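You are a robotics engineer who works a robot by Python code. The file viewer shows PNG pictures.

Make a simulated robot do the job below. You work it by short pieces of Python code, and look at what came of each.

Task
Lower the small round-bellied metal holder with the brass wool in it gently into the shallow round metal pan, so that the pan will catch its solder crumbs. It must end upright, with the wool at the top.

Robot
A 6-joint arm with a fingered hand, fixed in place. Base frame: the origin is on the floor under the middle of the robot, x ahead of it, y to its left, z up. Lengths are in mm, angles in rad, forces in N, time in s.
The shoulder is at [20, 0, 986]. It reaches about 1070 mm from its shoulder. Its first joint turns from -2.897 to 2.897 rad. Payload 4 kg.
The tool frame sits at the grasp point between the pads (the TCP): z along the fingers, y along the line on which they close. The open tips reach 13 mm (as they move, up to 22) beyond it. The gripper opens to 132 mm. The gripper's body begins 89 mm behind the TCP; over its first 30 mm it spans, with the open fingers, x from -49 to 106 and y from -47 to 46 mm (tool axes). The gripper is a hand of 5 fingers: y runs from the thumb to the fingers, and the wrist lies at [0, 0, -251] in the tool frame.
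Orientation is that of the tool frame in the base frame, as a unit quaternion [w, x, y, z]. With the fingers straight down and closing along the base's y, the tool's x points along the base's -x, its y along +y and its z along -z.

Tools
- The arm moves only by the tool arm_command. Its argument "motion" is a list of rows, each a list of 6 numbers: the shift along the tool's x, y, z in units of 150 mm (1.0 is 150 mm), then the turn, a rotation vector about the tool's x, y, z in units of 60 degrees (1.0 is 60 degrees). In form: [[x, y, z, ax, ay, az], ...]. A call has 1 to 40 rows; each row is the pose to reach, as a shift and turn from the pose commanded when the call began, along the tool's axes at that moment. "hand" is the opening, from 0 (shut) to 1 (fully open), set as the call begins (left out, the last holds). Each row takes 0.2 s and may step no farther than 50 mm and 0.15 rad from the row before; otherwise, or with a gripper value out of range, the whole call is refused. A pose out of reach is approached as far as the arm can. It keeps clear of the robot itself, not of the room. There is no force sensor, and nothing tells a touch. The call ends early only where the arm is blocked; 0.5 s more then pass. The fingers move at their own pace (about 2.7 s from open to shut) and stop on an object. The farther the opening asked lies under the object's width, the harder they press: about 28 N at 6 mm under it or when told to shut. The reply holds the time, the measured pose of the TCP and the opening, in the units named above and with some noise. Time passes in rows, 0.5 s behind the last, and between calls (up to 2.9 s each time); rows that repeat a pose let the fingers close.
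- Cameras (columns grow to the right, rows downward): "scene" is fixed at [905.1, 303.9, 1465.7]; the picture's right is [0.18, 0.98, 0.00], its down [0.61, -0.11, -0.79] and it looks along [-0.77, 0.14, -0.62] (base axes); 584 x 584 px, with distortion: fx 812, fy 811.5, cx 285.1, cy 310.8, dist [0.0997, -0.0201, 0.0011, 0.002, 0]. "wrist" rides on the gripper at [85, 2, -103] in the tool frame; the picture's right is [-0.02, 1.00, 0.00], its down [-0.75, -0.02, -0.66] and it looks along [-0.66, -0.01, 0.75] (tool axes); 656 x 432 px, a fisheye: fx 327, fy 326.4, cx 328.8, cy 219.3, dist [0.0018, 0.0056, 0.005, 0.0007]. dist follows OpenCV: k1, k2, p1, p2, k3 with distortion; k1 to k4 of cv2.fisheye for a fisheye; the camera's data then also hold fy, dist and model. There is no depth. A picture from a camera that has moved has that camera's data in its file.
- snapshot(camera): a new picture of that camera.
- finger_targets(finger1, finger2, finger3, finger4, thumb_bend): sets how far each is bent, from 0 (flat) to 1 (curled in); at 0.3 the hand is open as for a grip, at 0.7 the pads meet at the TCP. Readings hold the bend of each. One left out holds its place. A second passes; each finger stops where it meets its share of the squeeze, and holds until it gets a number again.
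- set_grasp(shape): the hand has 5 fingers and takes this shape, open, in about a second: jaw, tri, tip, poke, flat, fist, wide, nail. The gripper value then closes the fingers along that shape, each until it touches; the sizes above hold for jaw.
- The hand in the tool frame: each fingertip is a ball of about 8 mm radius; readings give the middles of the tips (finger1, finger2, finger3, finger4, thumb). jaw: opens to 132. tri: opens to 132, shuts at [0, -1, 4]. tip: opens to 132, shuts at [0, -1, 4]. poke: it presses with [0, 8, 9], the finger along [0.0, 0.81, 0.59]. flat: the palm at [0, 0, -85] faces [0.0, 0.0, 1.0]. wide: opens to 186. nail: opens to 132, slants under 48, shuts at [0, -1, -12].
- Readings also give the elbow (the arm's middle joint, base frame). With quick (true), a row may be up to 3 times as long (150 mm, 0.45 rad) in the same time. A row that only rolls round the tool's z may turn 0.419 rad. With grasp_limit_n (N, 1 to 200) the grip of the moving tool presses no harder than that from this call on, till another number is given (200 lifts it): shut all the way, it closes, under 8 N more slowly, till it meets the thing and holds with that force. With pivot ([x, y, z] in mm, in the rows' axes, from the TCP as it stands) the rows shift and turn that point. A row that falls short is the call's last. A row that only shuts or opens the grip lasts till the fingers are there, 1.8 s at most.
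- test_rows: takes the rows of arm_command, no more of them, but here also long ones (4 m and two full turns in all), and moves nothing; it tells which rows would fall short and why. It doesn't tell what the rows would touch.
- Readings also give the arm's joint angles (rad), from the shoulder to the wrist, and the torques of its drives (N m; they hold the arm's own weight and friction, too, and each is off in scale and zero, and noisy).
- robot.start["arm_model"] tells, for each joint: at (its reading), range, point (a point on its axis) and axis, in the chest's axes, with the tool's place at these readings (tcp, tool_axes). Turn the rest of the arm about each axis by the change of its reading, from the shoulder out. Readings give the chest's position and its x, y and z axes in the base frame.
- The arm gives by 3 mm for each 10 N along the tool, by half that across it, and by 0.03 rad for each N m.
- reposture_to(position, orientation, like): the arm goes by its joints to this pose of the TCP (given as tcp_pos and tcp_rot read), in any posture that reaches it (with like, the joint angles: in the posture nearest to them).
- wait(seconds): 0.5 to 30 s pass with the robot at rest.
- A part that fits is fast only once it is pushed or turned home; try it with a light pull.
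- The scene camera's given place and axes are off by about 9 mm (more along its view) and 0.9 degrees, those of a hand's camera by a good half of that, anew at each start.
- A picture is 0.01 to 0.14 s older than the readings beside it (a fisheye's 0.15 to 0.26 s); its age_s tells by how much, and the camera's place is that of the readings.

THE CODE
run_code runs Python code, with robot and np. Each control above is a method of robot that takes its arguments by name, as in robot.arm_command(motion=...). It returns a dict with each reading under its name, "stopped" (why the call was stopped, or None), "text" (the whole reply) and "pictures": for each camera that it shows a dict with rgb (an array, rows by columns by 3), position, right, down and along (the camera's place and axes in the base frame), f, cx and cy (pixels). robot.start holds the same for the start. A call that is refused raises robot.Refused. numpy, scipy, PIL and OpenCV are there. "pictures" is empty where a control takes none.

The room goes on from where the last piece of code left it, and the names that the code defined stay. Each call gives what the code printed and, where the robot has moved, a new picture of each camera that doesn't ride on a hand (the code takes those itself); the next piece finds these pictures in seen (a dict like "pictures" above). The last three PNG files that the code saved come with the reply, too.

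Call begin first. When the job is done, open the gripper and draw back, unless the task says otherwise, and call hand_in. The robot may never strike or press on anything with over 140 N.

Request:
begin()

```text
The code runs in /workdir/runs/start0.
time: 0.0
tcp_pos: [549.8, 223.3, 1008.0]
tcp_rot: [-0.001, 0.0, 1.0, 0.0]
opening: 131.9
shape: jaw
bend: [0.3, 0.3, 0.3, 0.3, 0.3]
fingertips: [[34.9, 73.9, 4.2], [12.5, 74.6, 4.0], [-12.1, 73.5, 5.4], [-35.2, 74.4, 5.3], [-0.5, -76.2, 2.9]]
joint angles: [-0.396, 0.452, 0.0, 1.566, 0.0, 1.124, -1.175]
joint torques: [-0.5, -20.79, -0.04, -9.15, 0.0, -0.25, 0.17]
elbow: [236.2, 90.7, 1377.6]
chest position: [0.5, -0.5, 985.1]
chest axes: [[1.0, 0.0, 0.0], [0.0, 1.0, 0.0], [0.0, 0.0, 1.0]]
at 0 s; pictures: scene
```

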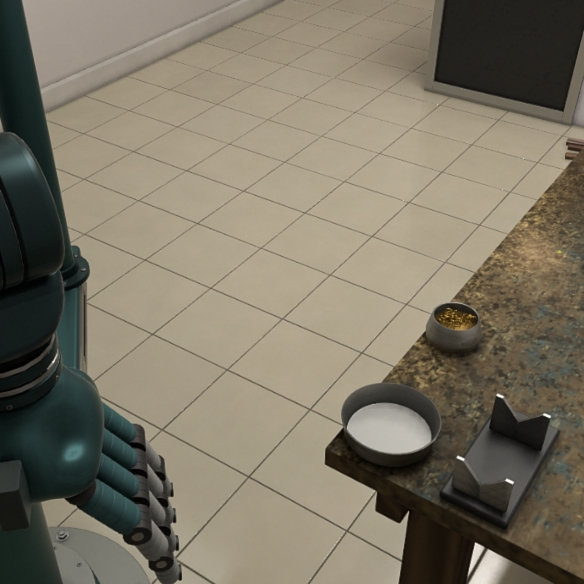

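```python
from PIL import Image
import cv2
print({k:v for k,v in robot.start.items() if k not in('pictures','text')})
for k,p in robot.start['pictures'].items():
    print(k,{a:b for a,b in p.items() if a!='rgb'})
r=robot.snapshot(camera='wrist')
w=r['pictures']['wrist']
print({a:b for a,b in w.items() if a!='rgb'})
Image.fromarray(w['rgb']).save('w0.png')
s=robot.start['pictures']['scene']
Image.fromarray(s['rgb'][270:584,300:584]).resize((852,942),Image.LANCZOS).save('s0.png')
```

```text
{'stopped': None, 'time': 0.0, 'tcp_pos': [549.8, 223.3, 1008.0], 'tcp_rot': [-0.001, 0.0, 1.0, 0.0], 'opening': 131.9, 'shape': 'jaw', 'bend': [0.3, 0.3, 0.3, 0.3, 0.3], 'fingertips': [[34.9, 73.9, 4.2], [12.5, 74.6, 4.0], [-12.1, 73.5, 5.4], [-35.2, 74.4, 5.3], [-0.5, -76.2, 2.9]], 'joint angles': [-0.396, 0.452, 0.0, 1.566, 0.0, 1.124, -1.175], 'joint torques': [-0.5, -20.79, -0.04, -9.15, 0.0, -0.25, 0.17], 'elbow': [236.2, 90.7, 1377.6], 'chest position': [0.5, -0.5, 985.1], 'chest axes': [[1.0, 0.0, 0.0], [0.0, 1.0, 0.0], [0.0, 0.0, 1.0]], 'arm_model': {'at': [-0.39584, 0.45117, 0.0, 1.56556, -0.00017, 1.12469, -1.17496], 'range': [[-2.86234, 2.86234], [-1.46608, 2.05949], [0.0, 0.0], [0.03491, 2.56563], [-1.46608, 1.46608], [-2.00713, 2.00713], [-3.00197, 3.00197]], 'point': [[20.0, 0.0, -176.1], [20.0, 0.0, 0.0], [74.9, 22.9, 122.8], [236.4, 90.5, 391.6], [479.9, 192.2, 310.2], [549.9, 221.5, 273.9], [549.9, 221.5, 203.9]], 'axis': [[0.0, 0.0, -1.0], [-0.3856, 0.9227, 0.0], [0.0, 0.0, 0.0], [-0.3856, 0.9227, 0.0], [-0.398, -0.1663, -0.9022], [-0.3857, 0.9226, 0.0001], [0.0, 0.0001, -1.0]], 'slides': [False, False, False, False, False, False, False], 'tcp': [549.9, 221.5, 22.6], 'tool_axes': [[-1.0, -0.0001, 0.0], [-0.0001, 1.0, 0.0001], [0.0, 0.0001, -1.0]]}}
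scene {'position': array([ 905.1,  303.9, 1465.7]), 'right': array([0.1844, 0.9829, 0.    ]), 'down': array([ 0.6081, -0.1141, -0.7856]), 'along': array([-0.7721,  0.1448, -0.6187]), 'f': 812.0, 'cx': 285.1, 'cy': 310.8, 'fy': 811.5, 'dist': array([ 0.0997, -0.0201,  0.0011,  0.002 ,  0.    ]), 'model': 'radial', 'age_s': 0.042}
wrist {'position': array([ 466.1,  222.2, 1111.6]), 'right': array([2.030e-02, 9.998e-01, 9.000e-04]), 'down': array([ 0.7525, -0.0158,  0.6584]), 'along': array([ 0.6582, -0.0127, -0.7528]), 'f': 327.0, 'cx': 328.8, 'cy': 219.3, 'fy': 326.4, 'dist': array([0.0018, 0.0056, 0.005 , 0.0007]), 'model': 'fisheye', 'age_s': 0.197}
{'position': array([ 466.1,  222.2, 1111.6]), 'right': array([2.030e-02, 9.998e-01, 9.000e-04]), 'down': array([ 0.7525, -0.0158,  0.6584]), 'along': array([ 0.6582, -0.0127, -0.7528]), 'f': 327.0, 'cx': 328.8, 'cy': 219.3, 'fy': 326.4, 'dist': array([0.0018, 0.0056, 0.005 , 0.0007]), 'model': 'fisheye', 'age_s': 0.197}
at 0 s; pictures: w0.png, s0.png
```

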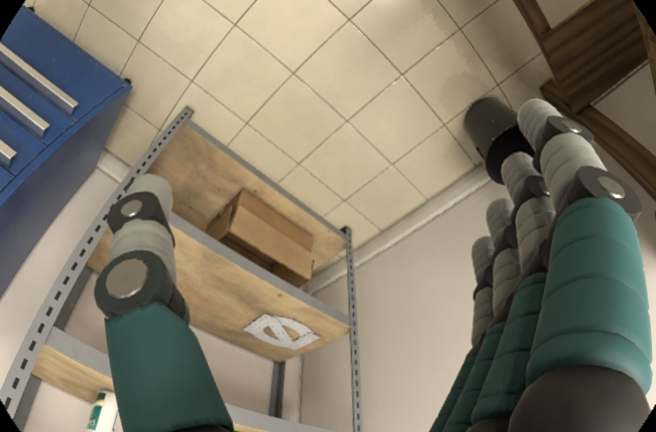

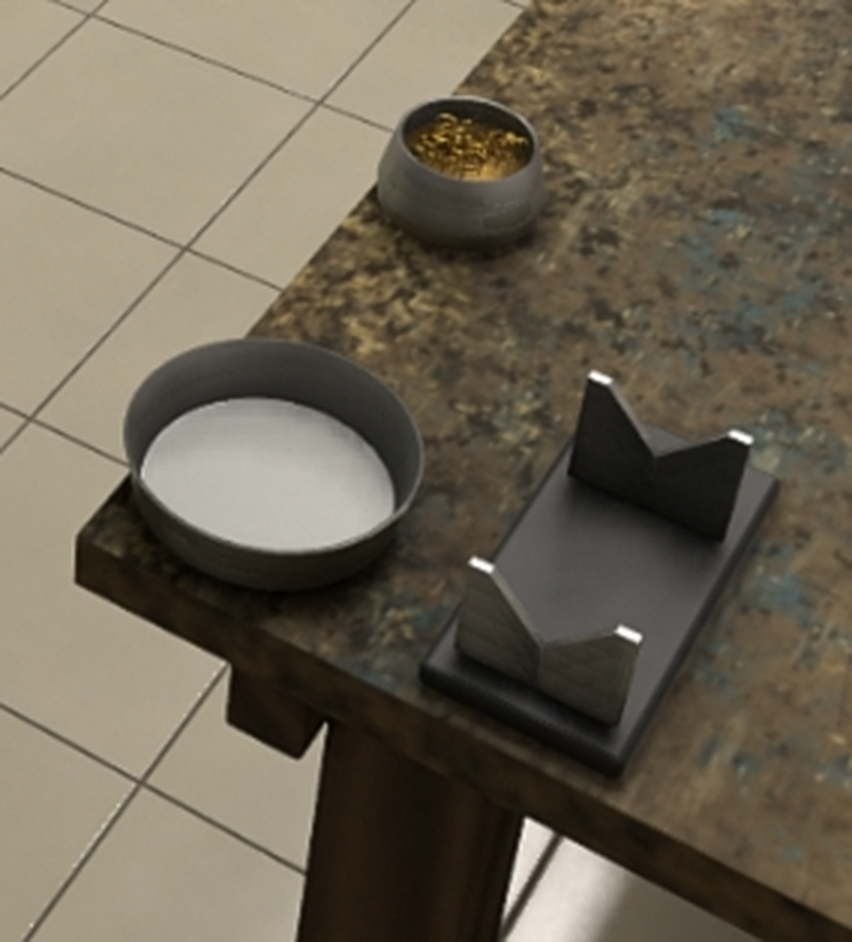

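```python
from scipy.spatial.transform import Rotation as Rot
def q2R(q): return Rot.from_quat([q[1],q[2],q[3],q[0]]).as_matrix()
R0=np.array([[-1,0,0],[0,1,0],[0,0,-1.]])
def Rz(d): return Rot.from_euler('z',d,degrees=True).as_matrix()
cmd={'p':np.array([549.9,222.5,1008.0]),'R':R0.copy()}
last={}
def rows_to(p,R,step=30,ang=0.1,ease=True,hold=0):
    p=np.array(p,float)
    dp=cmd['R'].T@(p-cmd['p']); rv=Rot.from_matrix(cmd['R'].T@R).as_rotvec()
    n=max(np.linalg.norm(dp)/step,np.linalg.norm(rv)/ang)
    if ease: n*=1.5
    n=max(1,int(np.ceil(n)))
    rows=[]
    for i in range(1,n+1):
        s=i/n
        if ease: s=s*s*(3-2*s)
        rows.append(list(dp*s/150)+list(rv*s/(np.pi/3)))
    rows+= [rows[-1]]*hold
    return [[float(x) for x in r] for r in rows]
def show(r):
    print('t',r['time'],'pos',r['tcp_pos'],'rot',r['tcp_rot'],'open',r['opening'],'stopped',r['stopped'])
    print('  q',r['joint angles'],'tau',r['joint torques'])
def move(p,R=None,step=30,ang=0.1,ease=True,hold=0,**kw):
    if R is None: R=cmd['R']
    rows=rows_to(p,R,step,ang,ease,hold)
    assert len(rows)<=40,len(rows)
    r=robot.arm_command(motion=rows,**kw)
    last['r']=r
    show(r)
    if r['stopped']:
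        print(r['text'])
        cmd['p']=np.array(r['tcp_pos'],float); cmd['R']=q2R(r['tcp_rot'])
        raise RuntimeError('stopped')
    cmd['p']=np.array(p,float); cmd['R']=np.array(R)
    return r
def ray(c,uv):
    K=np.array([[c['f'],0,c['cx']],[0,c['fy'],c['cy']],[0,0,1]])
    pts=np.array(uv,float).reshape(-1,1,2)
    if c['model']=='fisheye': n=cv2.fisheye.undistortPoints(pts,K,np.array(c['dist']).reshape(4,1))
    else: n=cv2.undistortPoints(pts,K,np.array(c['dist']))
    n=n.reshape(-1,2)
    d=n[:,:1]*c['right']+n[:,1:]*c['down']+c['along']
    return d/np.linalg.norm(d,axis=1,keepdims=True)
def proj(c,P):
    P=np.array(P,float).reshape(-1,3)-c['position']
    X=np.stack([P@c['right'],P@c['down'],P@c['along']],1)
    K=np.array([[c['f'],0,c['cx']],[0,c['fy'],c['cy']],[0,0,1]])
    if c['model']=='fisheye':
        r=np.hypot(X[:,0],X[:,1]); th=np.arctan2(r,X[:,2]); k=c['dist']
        td=th*(1+k[0]*th**2+k[1]*th**4+k[2]*th**6+k[3]*th**8)
        return np.stack([c['cx']+c['f']*td*X[:,0]/r,c['cy']+c['fy']*td*X[:,1]/r],1)
    return cv2.projectPoints(X.reshape(-1,1,3),np.zeros(3),np.zeros(3),K,np.array(c['dist']))[0].reshape(-1,2)
def onz(c,uv,z):
    d=ray(c,uv); return c['position']+d*((z-c['position'][2])/d[:,2:3])
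def tri(obs):
    A=np.zeros((3,3));b=np.zeros(3)
    for c,uv in obs:
        d=ray(c,uv)[0];M=np.eye(3)-np.outer(d,d);A+=M;b+=M@c['position']
    P=np.linalg.solve(A,b)
    return P,[np.round(proj(c,P)[0]-uv,1) for c,uv in obs]
pics={'s0':s,'w0':w}
def snap(name,cam='wrist',scale=2):
    c=robot.snapshot(camera=cam)['pictures'][cam]; pics[name]=c
    im=Image.fromarray(c['rgb']); im.resize((im.width*scale,im.height*scale),Image.LANCZOS).save(name+'.png')
    return c
def crop(name,box,sc=4,out=None):
    im=Image.fromarray(pics[name]['rgb']).crop(box); im.resize((im.width*sc,im.height*sc),Image.LANCZOS).save(out or name+'_c.png')
for z in (750,800,850,900): print(z,onz(s,[[455,335],[391,435],[326,449]],z).round())
move([520,240,1130])
print(robot.test_rows(motion=rows_to([300,420,1130],Rz(70)@R0))['text'])
move([300,420,1130],Rz(70)@R0)
snap('w1')
```

```text
750 [[107. 690. 750.]
 [270. 551. 750.]
 [277. 470. 750.]]
800 [[163. 663. 800.]
 [314. 534. 800.]
 [321. 459. 800.]]
850 [[219. 636. 850.]
 [358. 516. 850.]
 [365. 447. 850.]]
900 [[274. 609. 900.]
 [403. 499. 900.]
 [409. 435. 900.]]
t 1.9 pos [518.2, 238.0, 1130.1] rot [-0.001, 0.0, 1.0, 0.0] open 131.9 stopped None
  q [-0.445, 0.349, 0.0, 1.382, 0.0, 1.408, -1.126] tau [-0.62, -18.78, 0.02, -8.96, -0.08, -0.23, 0.11]
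every row is in reach
fingertips at the last pose, as now bent (base frame): [[218.0, 411.0, 1125.0], [226.0, 433.0, 1125.0], [235.0, 456.0, 1125.0], [242.0, 477.0, 1125.0], [371.0, 393.0, 1127.0]]
t 6.1 pos [300.4, 421.1, 1129.5] rot [-0.003, -0.573, 0.819, -0.001] open 131.9 stopped None
  q [-0.981, 0.243, 0.0, 1.541, -0.007, 1.363, -1.806] tau [-0.05, -14.53, 0.37, -9.24, 0.05, -0.1, 0.12]
at 6 s; pictures: scene, w1.png
```

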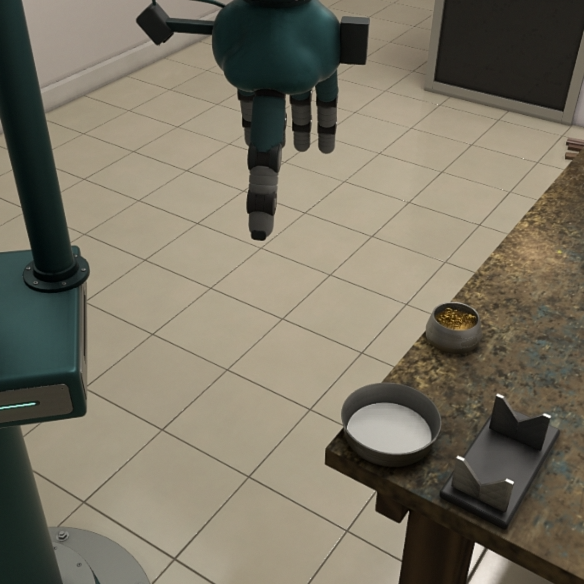

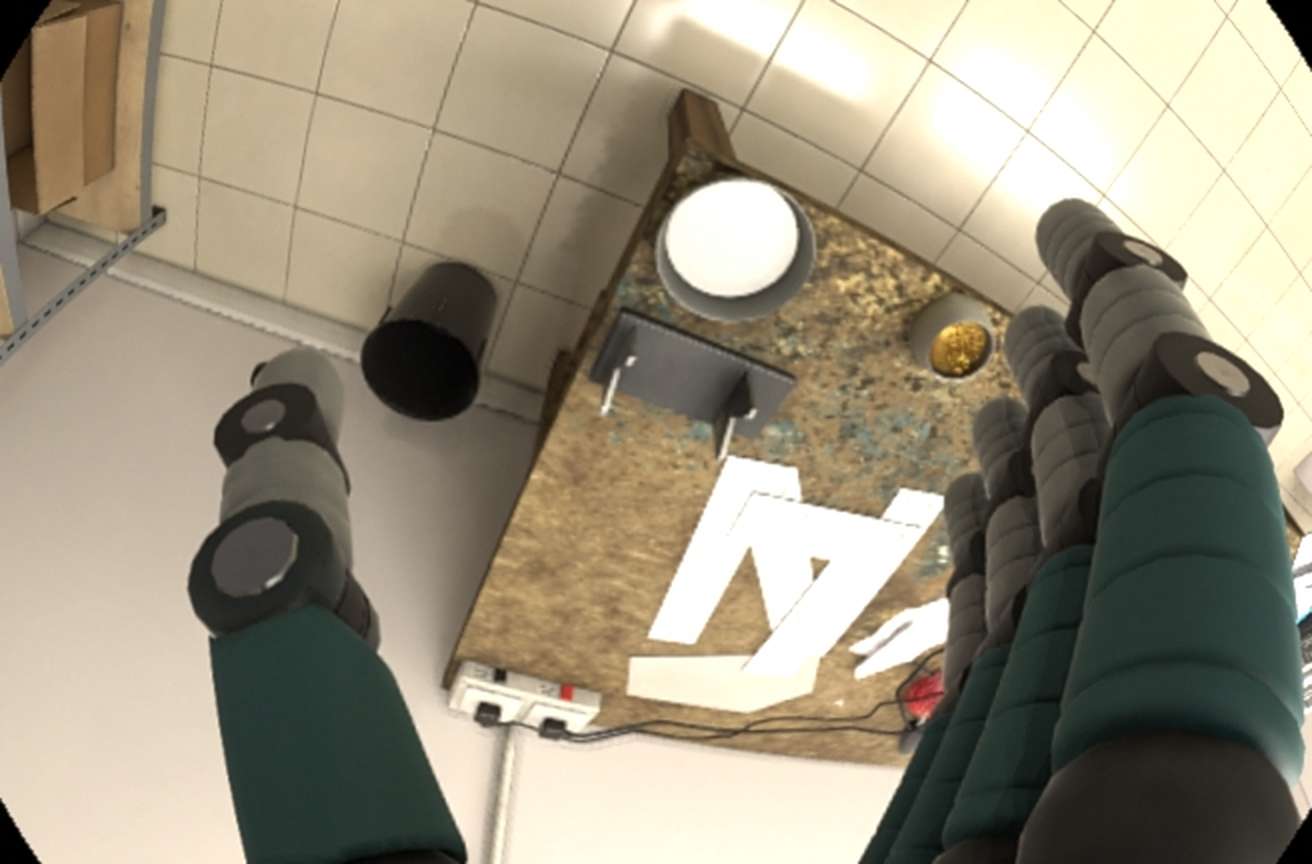

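```python
w1=pics['w1']
for n,a,b in [('holder rim',(456.3,316),(480.5,174.5)),('pan floor',(389,429),(365.5,119)),('pan rim',(391,418),(368,124)),
  ('t1',(499.5,395.5),(375,207)),('t2',(546.5,416),(361,228)),('t3',(460,458),(315.5,180.5)),('t4',(509,481.5),(302.5,206)),('corner',(326,448),(344,75))]:
    P,e=tri([(s,a),(w1,b)]);print(n,P.round(1),e)
crop('w1',(280,40,540,240),5)
```

```text
holder rim [136.4 675.5 812.2] [array([ 2.3, -2.4]), array([-1.3, -2.3])]
pan floor [288.9 540.6 782.5] [array([ 0.3, -0.2]), array([-0.1, -0.3])]
pan rim [287.4 542.3 798.5] [array([ 0.4, -0.2]), array([-0.1, -0.3])]
t1 [316.8 653.1 845.2] [array([ 2.1, -1.8]), array([-0.9, -1.8])]
t2 [350.8 691.2 840.9] [array([ 1.9, -1.7]), array([-0.7, -1.4])]
t3 [385.8 583.6 834. ] [array([ 1.6, -1. ]), array([-0.6, -1.2])]
t4 [422.9 619.9 834.6] [array([ 1.8, -1.2]), array([-0.6, -1.2])]
corner [296.  466.6 773.6] [array([ 1.2, -0.4]), array([-0.4, -1. ])]
at 6 s; pictures: w1_c.png
```

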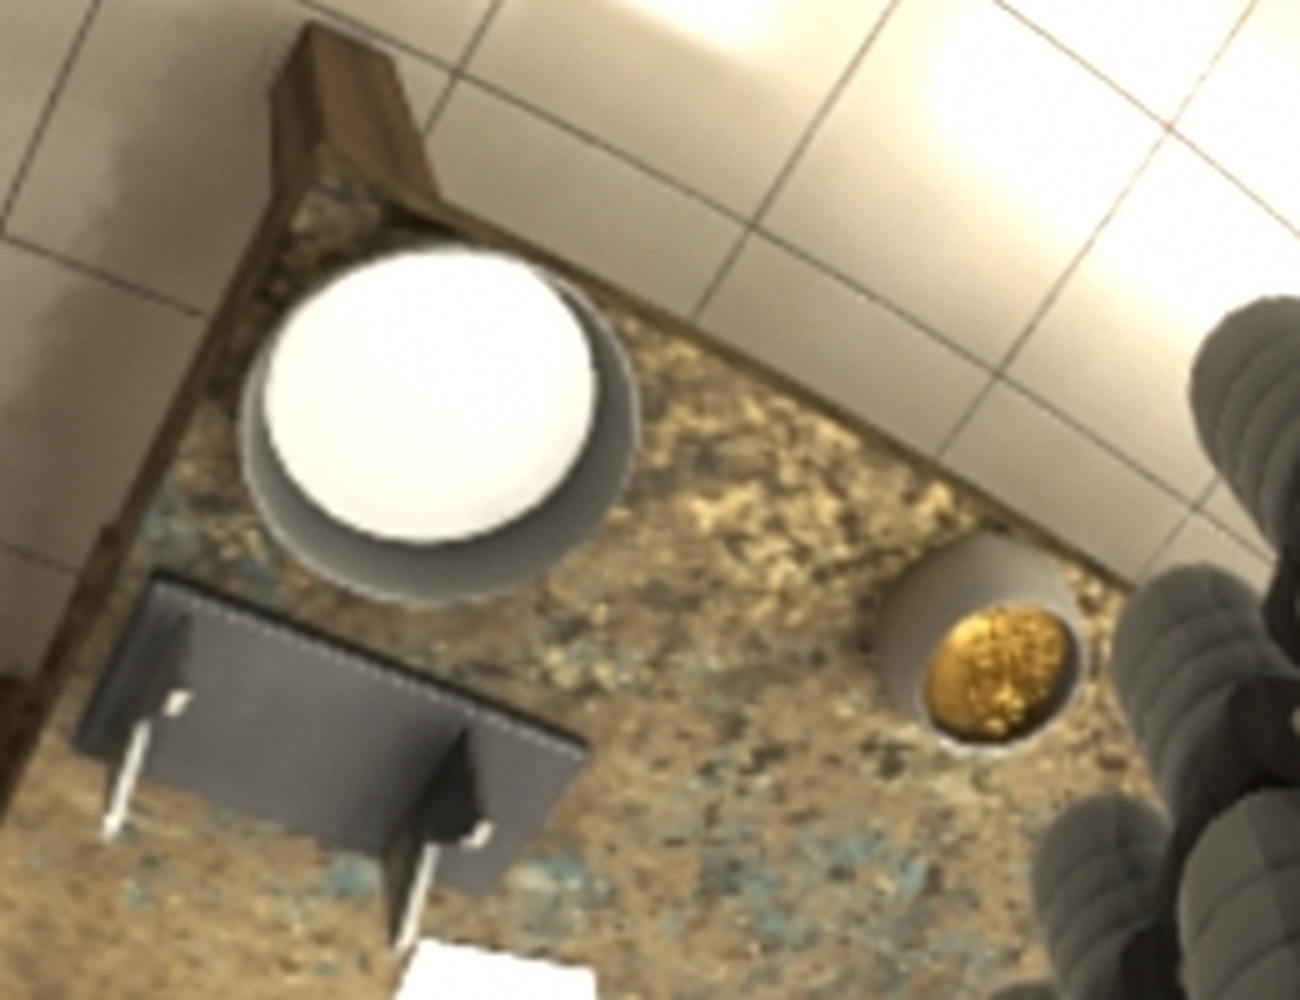

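```python
RA=Rz(45)@R0
move([270,520,960],RA); robot.wait(seconds=0.5); snap('w2')
move([190,600,960],RA); robot.wait(seconds=0.5); snap('w3')
move([120,660,940],RA); robot.wait(seconds=0.5); snap('w4')
```

```text
t 8.6 pos [271.7, 519.8, 959.6] rot [-0.002, -0.382, 0.924, -0.001] open 131.9 stopped None
  q [-1.122, 0.501, 0.0, 1.627, -0.002, 1.019, -1.234] tau [-0.77, -21.72, -0.57, -7.95, -0.03, -0.28, 0.14]
t 10.7 pos [191.7, 598.9, 959.3] rot [-0.001, -0.383, 0.924, -0.001] open 131.9 stopped None
  q [-1.292, 0.595, 0.0, 1.456, -0.002, 1.096, -1.063] tau [-0.98, -24.31, 0.46, -7.99, -0.11, -0.33, 0.11]
t 12.6 pos [118.9, 659.7, 940.0] rot [-0.001, -0.383, 0.924, -0.001] open 131.9 stopped None
  q [-1.422, 0.709, 0.0, 1.297, -0.002, 1.141, -0.934] tau [0.12, -25.8, 0.14, -8.69, 0.01, -0.4, 0.17]
at 13 s; pictures: scene, w2.png, w3.png, w4.png
```

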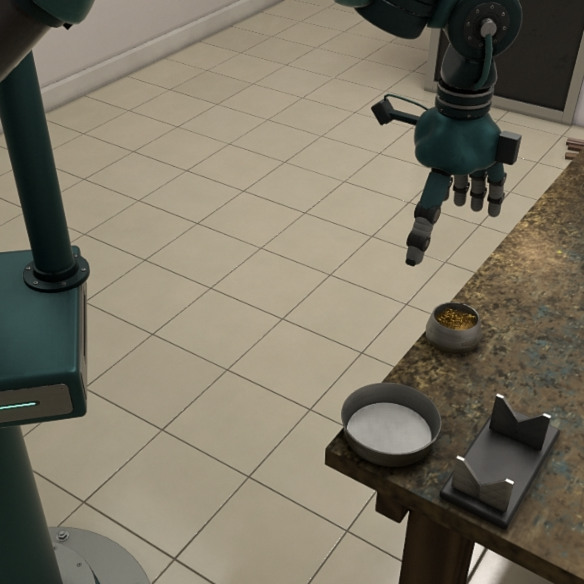

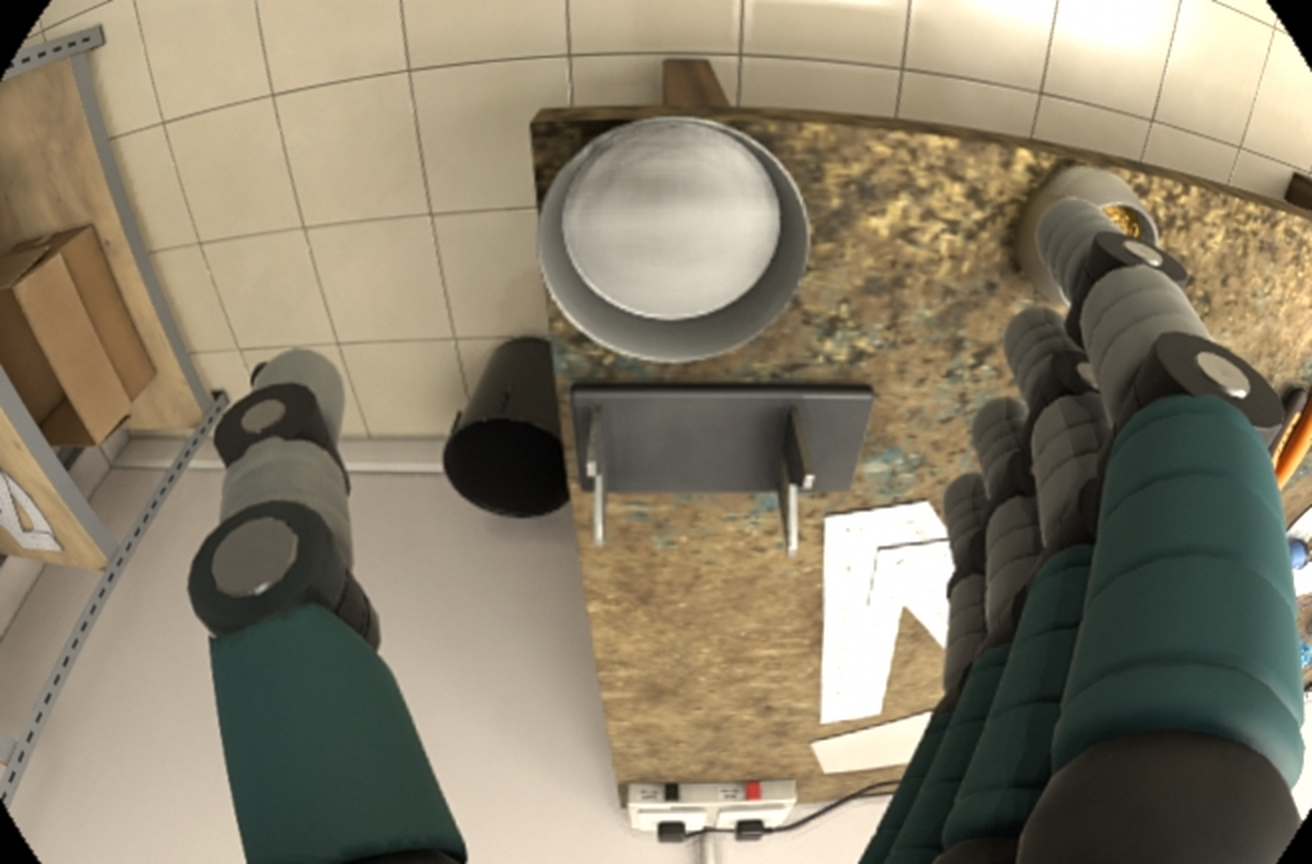

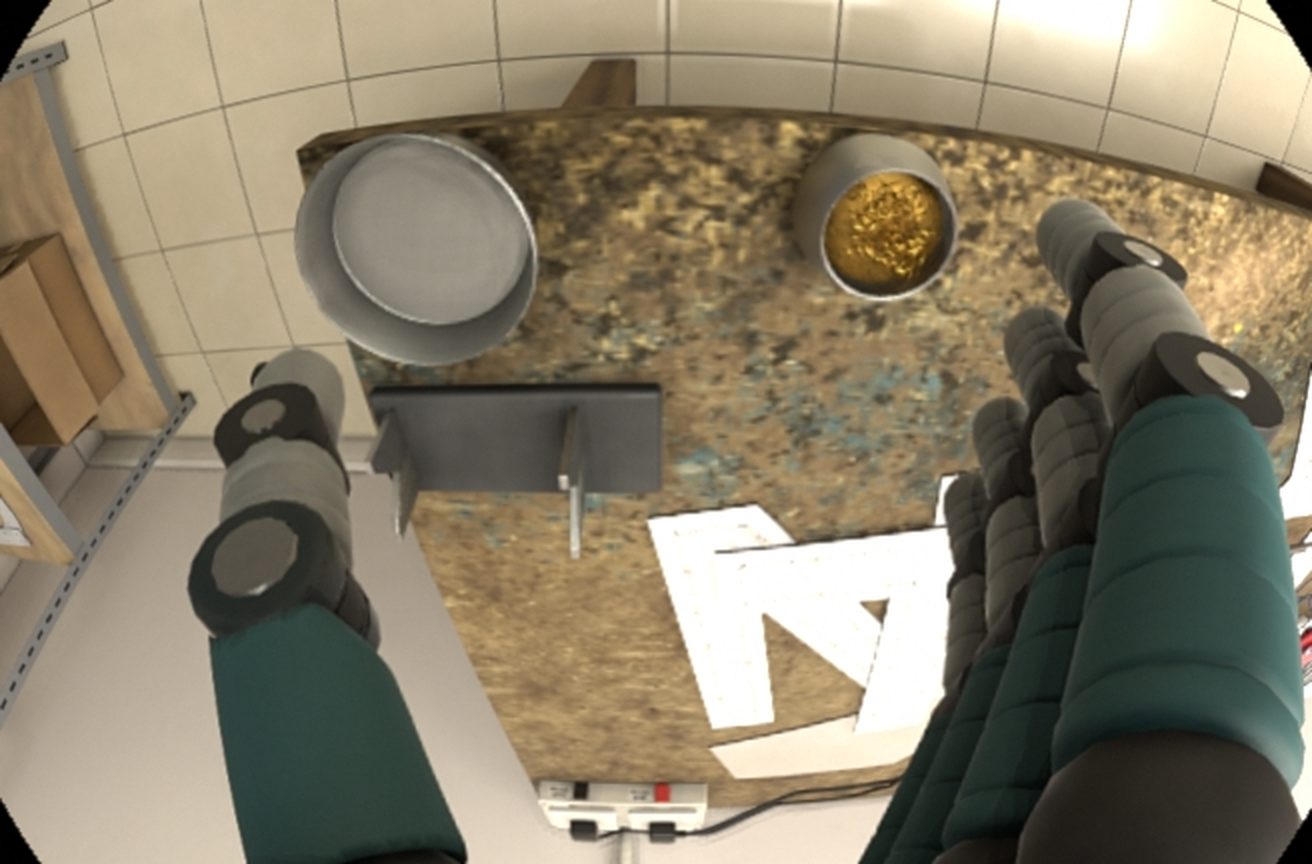

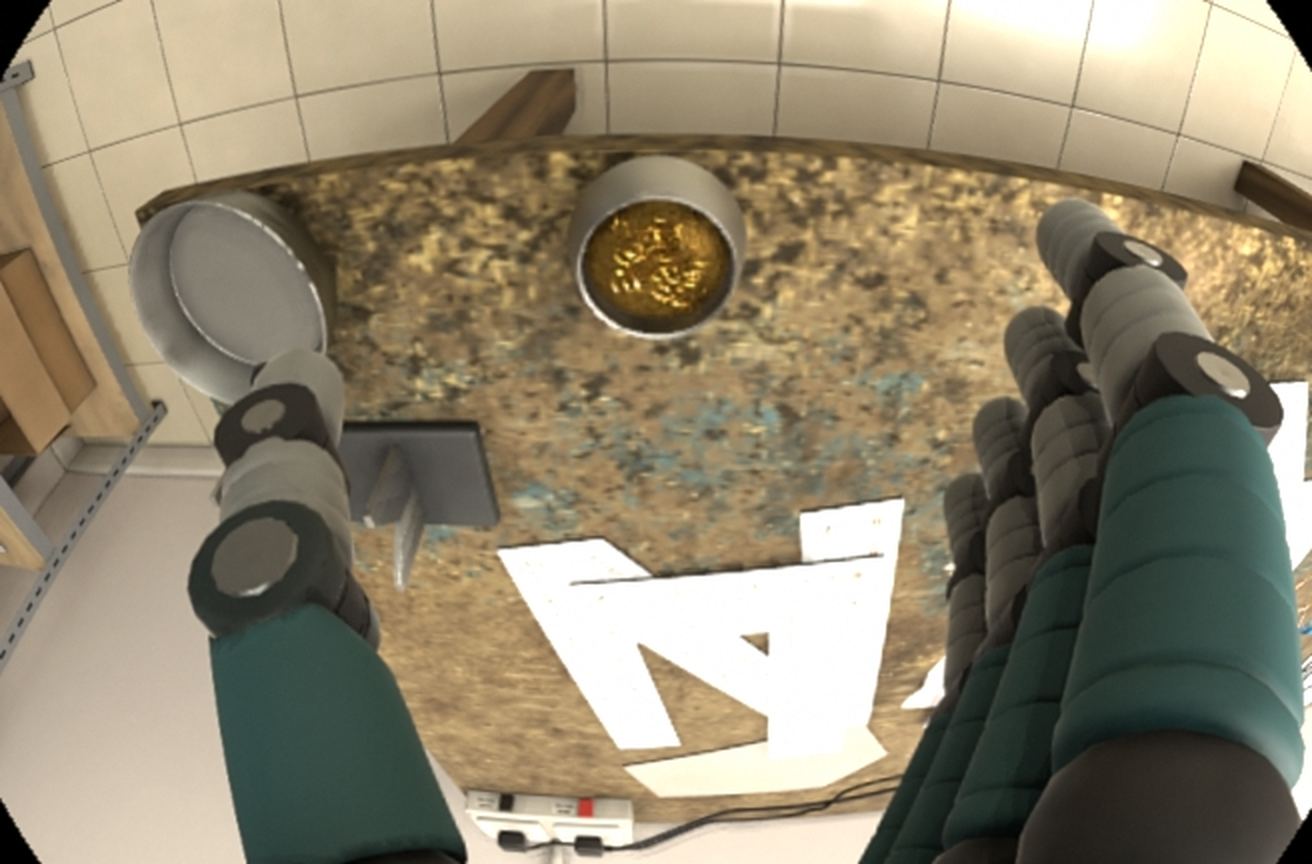

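```python
from scipy.optimize import least_squares
def h(p): return (np.array(p,float)+0.5)/2-0.5
def fitc(obs,x0):
    def res(x):
        out=[]
        for n,pts in obs:
            c=pics[n];P=onz(c,pts,x[2])
            out+=list(np.hypot(P[:,0]-x[0],P[:,1]-x[1])-x[3])
        return out
    f=least_squares(res,x0);return f.x.round(1),np.round(f.fun,1)
print('holder rim',fitc([('w4',h([(578,268),(735,265),(657,194),(657,338)])),('w3',h([(821,240),(955,228),(890,167),(880,300)]))],[136,675,812,30]))
print('pan rim',fitc([('w2',h([(539,240),(809,235),(675,117),(675,361)])),('w3',h([(296,240),(538,265),(410,134),(430,364)])),('w4',h([(131,275),(200,199),(328,320),(190,385)]))],[288,541,800,60]))
print('pan floor',fitc([('w2',h([(563,220),(780,218),(672,319)])),('w3',h([(333,230),(528,240),(440,323)])),('w4',h([(170,260),(240,360)]))],[288,541,780,50]))
for n,o in [('paper',[('w2',(824,516)),('w3',(648,520)),('w4',(498,550))]),('paper2',[('w2',(929,502)),('w3',(757,505)),('w4',(603,538))]),('corner',[('w2',(531,123)),('w3',(297,150)),('w4',(136,213))]),
   ('tip',[('w2',(808,483)),('w3',(564,484)),('w4',(369,522))])]:
    P,e=tri([(pics[a],h(b)) for a,b in o]);print(n,P.round(1),e)
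u=np.array([np.cos(np.pi/4),np.sin(np.pi/4),0]); v=np.array([-u[1],u[0],0])
Hc=np.array([136,675,0.])
move(Hc-150*u+[0,0,900]); move(Hc-150*u+[0,0,815]); robot.wait(seconds=0.5); snap('w5')
uv=proj(pics['w5'],[136,675,795])[0].astype(int)
crop('w5',(uv[0]-90,uv[1]-80,uv[0]+90,uv[1]+80),6);print(uv)
```

```text
holder rim (array([137.1, 673.3, 828. ,  29. ]), array([-0.2, -0.7,  1.7, -1.1, -0.6, -0.3, -0.8,  1.9]))
pan rim (array([286.1, 541.6, 815.6,  56.2]), array([-0.7, -0.4, -2. ,  1.3,  0. , -0. , -0.6, -0.3,  1. ,  2.7, -0.3,
       -0.7]))
pan floor (array([286.2, 540.8, 790. ,  48.7]), array([-0.6, -0.3,  2. , -0.1, -0.4,  0.2,  1.1, -2. ]))
paper [354.8 744.9 790.1] [array([ 0.2, -0.7]), array([-0.9, -1. ]), array([0.6, 1.7])]
paper2 [297.3 782.5 792.9] [array([-0.1, -1.6]), array([-0.3, -0.6]), array([0.4, 2.3])]
corner [292.6 464.7 787.5] [array([-0.1, -1.8]), array([-0.1,  0. ]), array([0.4, 1.6])]
tip [312.6 653.7 853. ] [array([ 0.2, -1.9]), array([-1., -1.]), array([0.8, 2.8])]
t 14.9 pos [30.4, 567.0, 899.1] rot [0.0, -0.383, 0.924, 0.0] open 131.9 stopped None
  q [-1.553, 0.546, 0.0, 1.733, 0.0, 0.862, -0.805] tau [-0.61, -21.53, -0.28, -7.18, -0.08, -0.3, 0.17]
t 16.3 pos [29.3, 567.6, 814.5] rot [-0.001, -0.383, 0.924, 0.0] open 131.9 stopped None
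  q [-1.553, 0.665, 0.0, 1.796, 0.0, 0.682, -0.803] tau [-1.06, -23.21, 0.86, -6.36, -0.08, -0.31, 0.18]
[335 340]
at 17 s; pictures: scene, w5.png, w5_c.png
```

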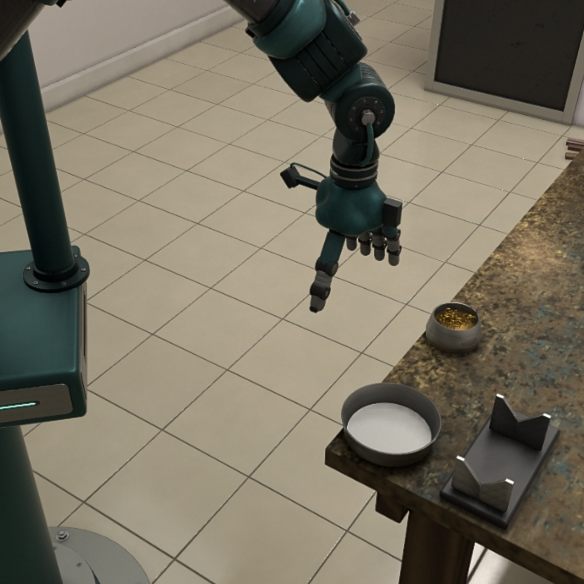

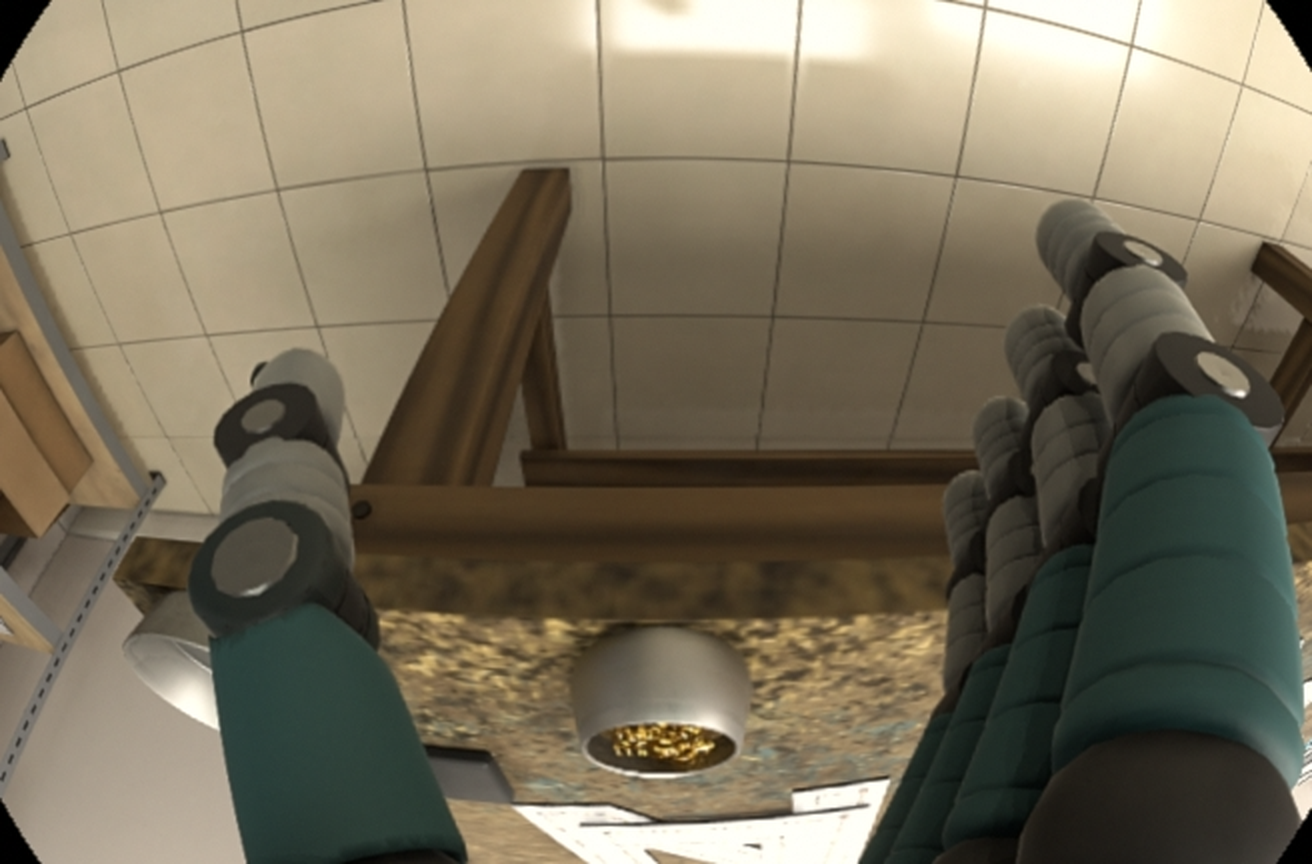

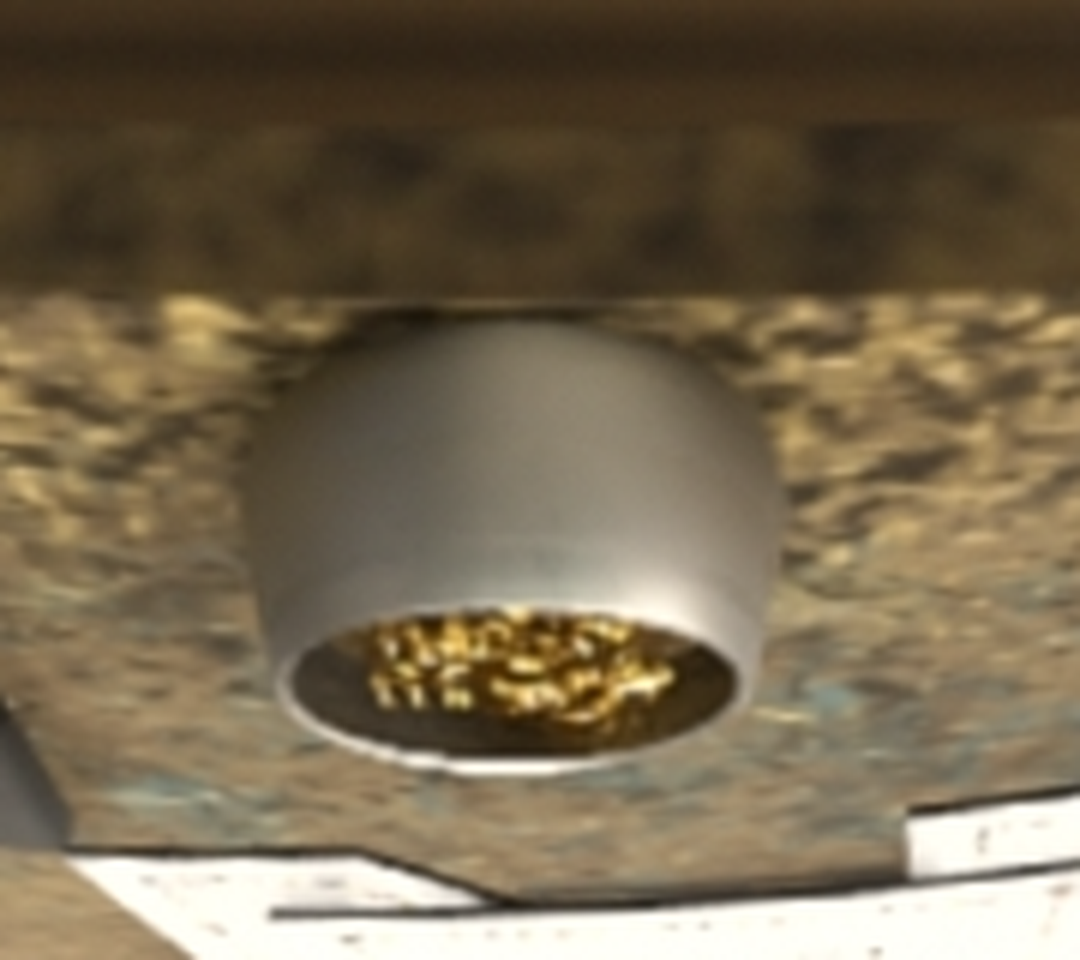

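```python
def Rt(ax,d): return Rot.from_euler(ax,d,degrees=True).as_matrix()
move(Hc-150*u+[0,0,950])
move([190,610,950],Rz(95)@R0); robot.wait(seconds=0.5); snap('w6',scale=1)
move([190,610,950],Rz(0)@R0); robot.wait(seconds=0.5); snap('w7',scale=1)
move([215,625,950],RA@Rt('y',25)); robot.wait(seconds=0.5); snap('w8',scale=1)
move([190,600,950],RA@Rt('x',20)); robot.wait(seconds=0.5); snap('w9',scale=1)
move([190,600,950],RA@Rt('x',-20)); robot.wait(seconds=0.5); snap('w10',scale=1)
move([190,600,950],RA)
Image.fromarray(np.vstack([np.hstack([pics['w6']['rgb'],pics['w7']['rgb']]),np.hstack([pics['w8']['rgb'],pics['w9']['rgb']]),np.hstack([pics['w10']['rgb'],pics['w3']['rgb']])])).save('all.png')
```

```text
t 18.6 pos [29.6, 567.0, 950.7] rot [-0.001, -0.383, 0.924, 0.0] open 131.9 stopped None
  q [-1.552, 0.489, 0.0, 1.677, -0.002, 0.977, -0.805] tau [-0.77, -20.06, -0.19, -7.98, 0.03, -0.3, 0.12]
t 21.8 pos [189.7, 610.5, 951.2] rot [0.002, 0.738, -0.675, 0.001] open 131.9 stopped None
  q [-1.297, 0.623, 0.0, 1.429, -0.002, 1.093, -1.932] tau [-0.92, -23.4, 0.12, -8.47, 0.08, -0.23, 0.08]
t 27.7 pos [191.1, 608.6, 949.3] rot [-0.001, 0.0, 1.0, -0.002] open 131.9 stopped None
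  q [-1.297, 0.623, 0.0, 1.429, -0.005, 1.093, -0.269] tau [-0.98, -23.88, 0.62, -8.53, 0.08, -0.35, 0.17]
t 30.3 pos [205.3, 615.4, 950.3] rot [-0.114, -0.22, 0.968, -0.048] open 131.9 stopped None
  q [-1.129, 0.848, 0.0, 1.038, -0.89, 1.417, -0.017] tau [-0.57, -29.06, 0.02, -7.8, -0.4, -0.32, 0.07]
t 33.1 pos [175.3, 600.3, 943.5] rot [0.134, -0.207, 0.954, -0.168] open 131.9 stopped None
  q [-1.585, 0.885, 0.0, 1.061, 1.319, 1.23, -1.669] tau [-0.94, -26.68, 0.2, -7.45, 0.59, -0.67, 0.15]
t 36.1 pos [174.6, 600.5, 943.9] rot [0.057, -0.24, 0.954, 0.169] open 131.9 stopped None
  q [-1.278, 0.449, 0.0, 1.822, -0.084, 0.518, -0.73] tau [-0.62, -19.2, 0.61, -7.82, -0.2, -0.87, 0.13]
t 38.2 pos [173.7, 600.4, 942.0] rot [0.095, -0.226, 0.969, 0.0] open 131.9 stopped None
  q [-1.431, 0.569, 0.0, 1.574, 0.291, 0.908, -0.836] tau [-0.62, -23.28, 0.42, -7.94, 0.44, -0.59, 0.03]
at 38 s; pictures: scene, w9.png, w10.png, all.png
```

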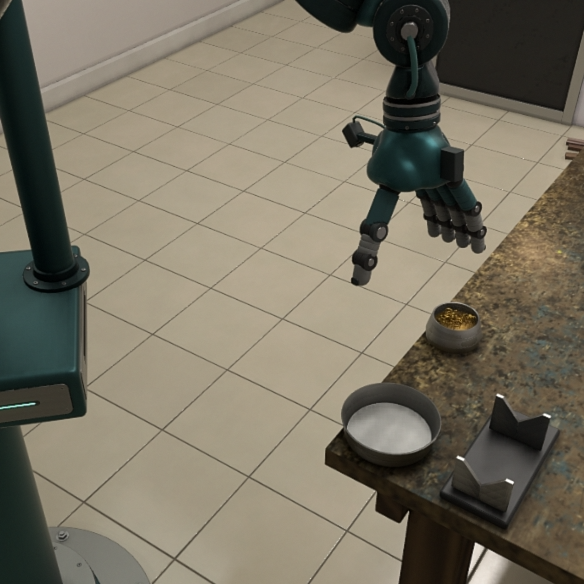

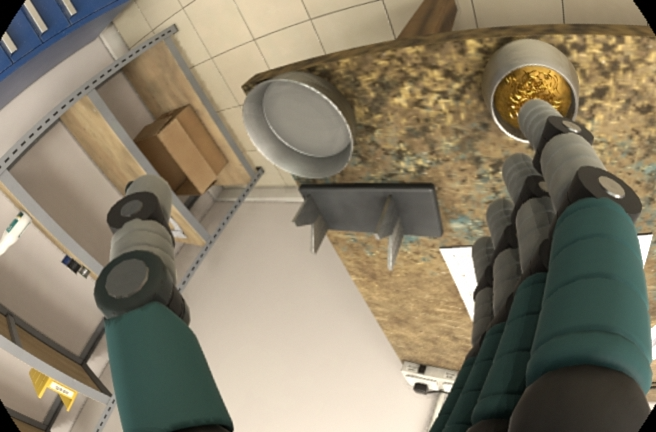

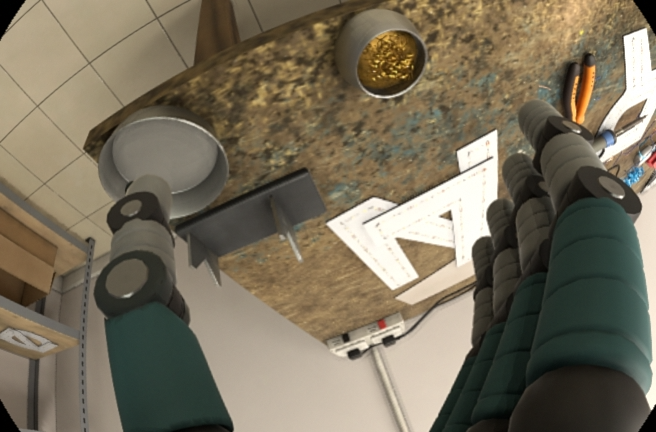

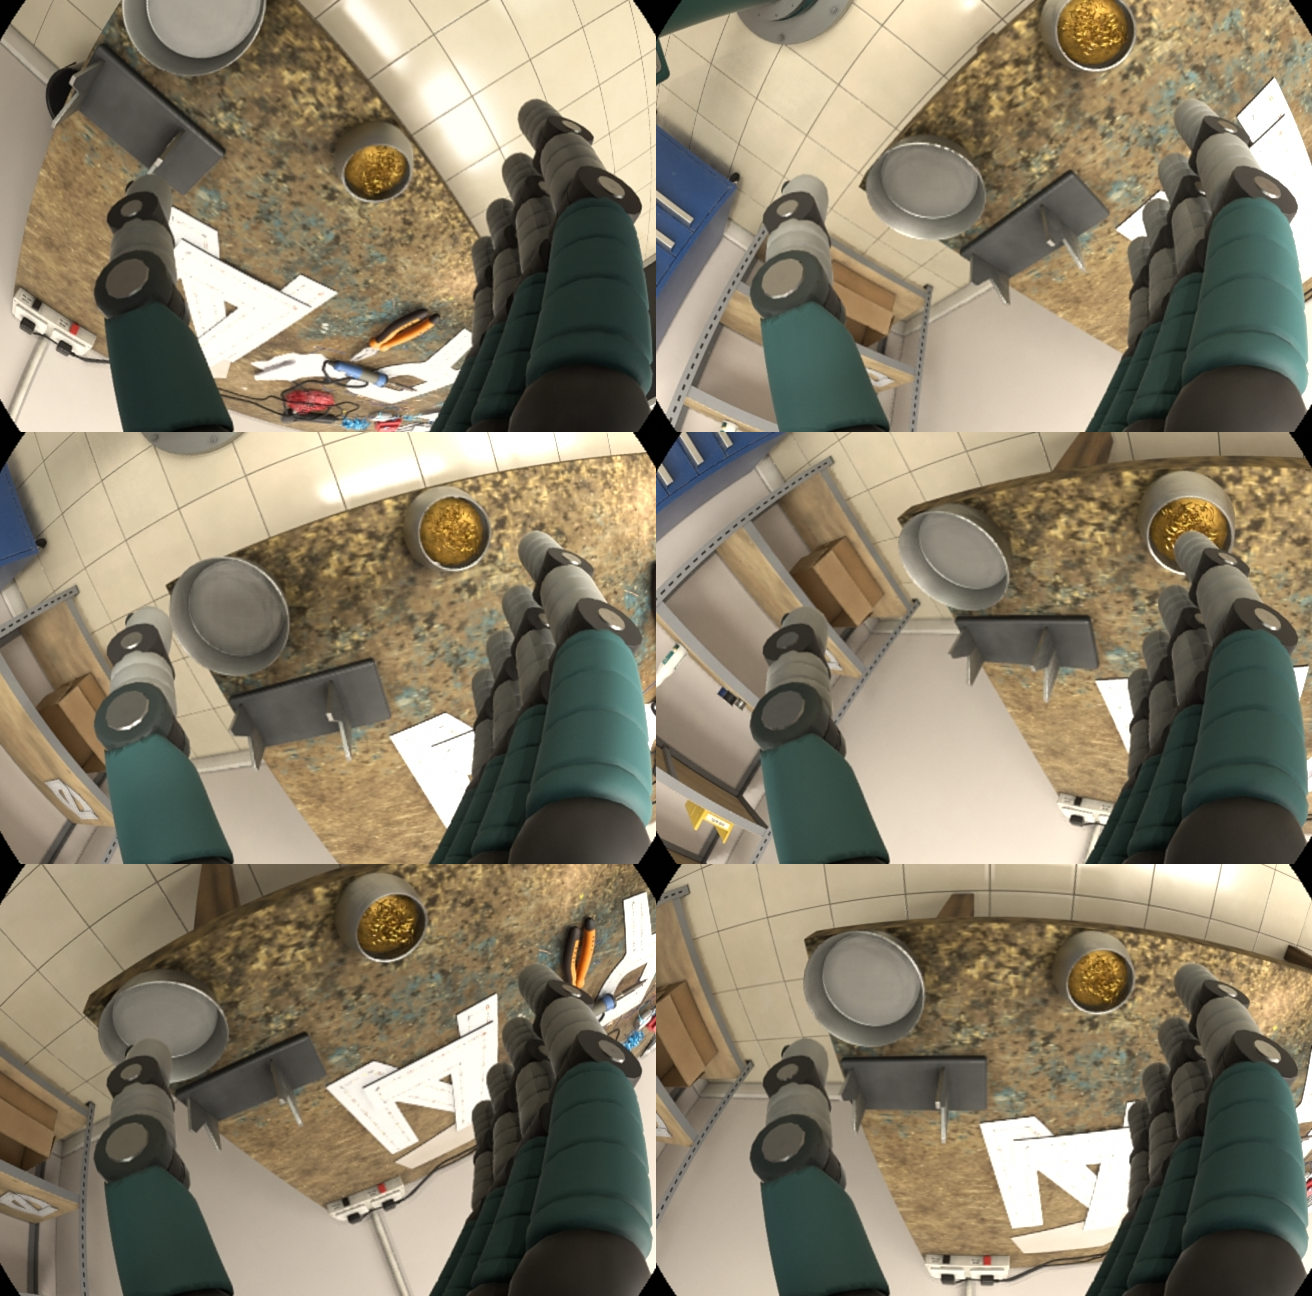

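```python
def sync(r=None):
    r=r or last['r']
    cmd['p']=np.array(r['tcp_pos'],float); cmd['R']=q2R(r['tcp_rot'])
def err(r):
    return np.array(r['tcp_pos'])-cmd['p'], Rot.from_matrix(q2R(r['tcp_rot'])@cmd['R'].T).as_rotvec()
_move=move
def move(p,R=None,**kw):
    r=_move(p,R,**kw)
    e,a=err(r)
    if np.linalg.norm(e)>5 or np.linalg.norm(a)>0.03:
        print('OFF',e,a,r['text']); raise RuntimeError('off')
    return r
sync()
print(robot.test_rows(motion=rows_to([190,600,950],RA))['text'])
r=move([190,600,950],RA); print(err(r))
r=robot.wait(seconds=0.5); print(err(r)); print(r['text'])

# rectify views on to the table plane
X0,Y0,NX,NY=-20,440,520,480
def rect(c,z=785):
    xs,ys=np.meshgrid(X0+np.arange(NX),Y0+np.arange(NY))
    P=np.stack([xs.ravel(),ys.ravel(),np.full(xs.size,z)],1)
    uv=proj(c,P).astype(np.float32).reshape(NY,NX,2)
    return cv2.remap(c['rgb'],uv[...,0],uv[...,1],cv2.INTER_CUBIC),uv
names=['w1','w2','w3','w4','w6','w7','w8','w9','w10']
rs={n:rect(pics[n]) for n in names+['w5','s0']}
Image.fromarray(np.vstack([np.hstack([rs[n][0] for n in names[i:i+3]]) for i in (0,3,6)])).save('rect.png')
```

```text
every row is in reach
fingertips at the last pose, as now bent (base frame): [[114.0, 627.0, 946.0], [130.0, 644.0, 946.0], [147.0, 661.0, 946.0], [163.0, 677.0, 946.0], [244.0, 546.0, 948.0]]
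t 39.9 pos [191.3, 598.7, 950.5] rot [0.003, -0.383, 0.924, 0.001] open 131.9 stopped None
  q [-1.295, 0.597, 0.0, 1.475, 0.005, 1.065, -1.066] tau [-0.81, -23.57, -0.38, -7.83, 0.0, -0.35, 0.12]
(array([ 1.3, -1.3,  0.5]), array([ 0.00414288, -0.00477678,  0.00049262]))
(array([ 1.1, -1.3,  0.4]), array([ 0.00337641, -0.00292834,  0.00233905]))
time: 40.4
tcp_pos: [191.1, 598.7, 950.4]
tcp_rot: [0.002, -0.384, 0.924, 0.001]
opening: 131.9
shape: jaw
bend: [0.3, 0.3, 0.3, 0.3, 0.3]
fingertips: [[34.9, 73.9, 4.2], [12.5, 74.6, 4.0], [-12.1, 73.5, 5.4], [-35.2, 74.4, 5.3], [-0.5, -76.2, 2.9]]
joint angles: [-1.295, 0.597, 0.0, 1.475, 0.005, 1.065, -1.065]
joint torques: [-0.64, -23.84, 0.35, -7.97, 0.07, -0.36, 0.1]
elbow: [101.4, 277.2, 1340.4]
chest position: [0.5, -0.5, 985.1]
chest axes: [[1.0, 0.0, 0.0], [0.0, 1.0, 0.0], [0.0, 0.0, 1.0]]
at 40 s; pictures: scene, rect.png
```

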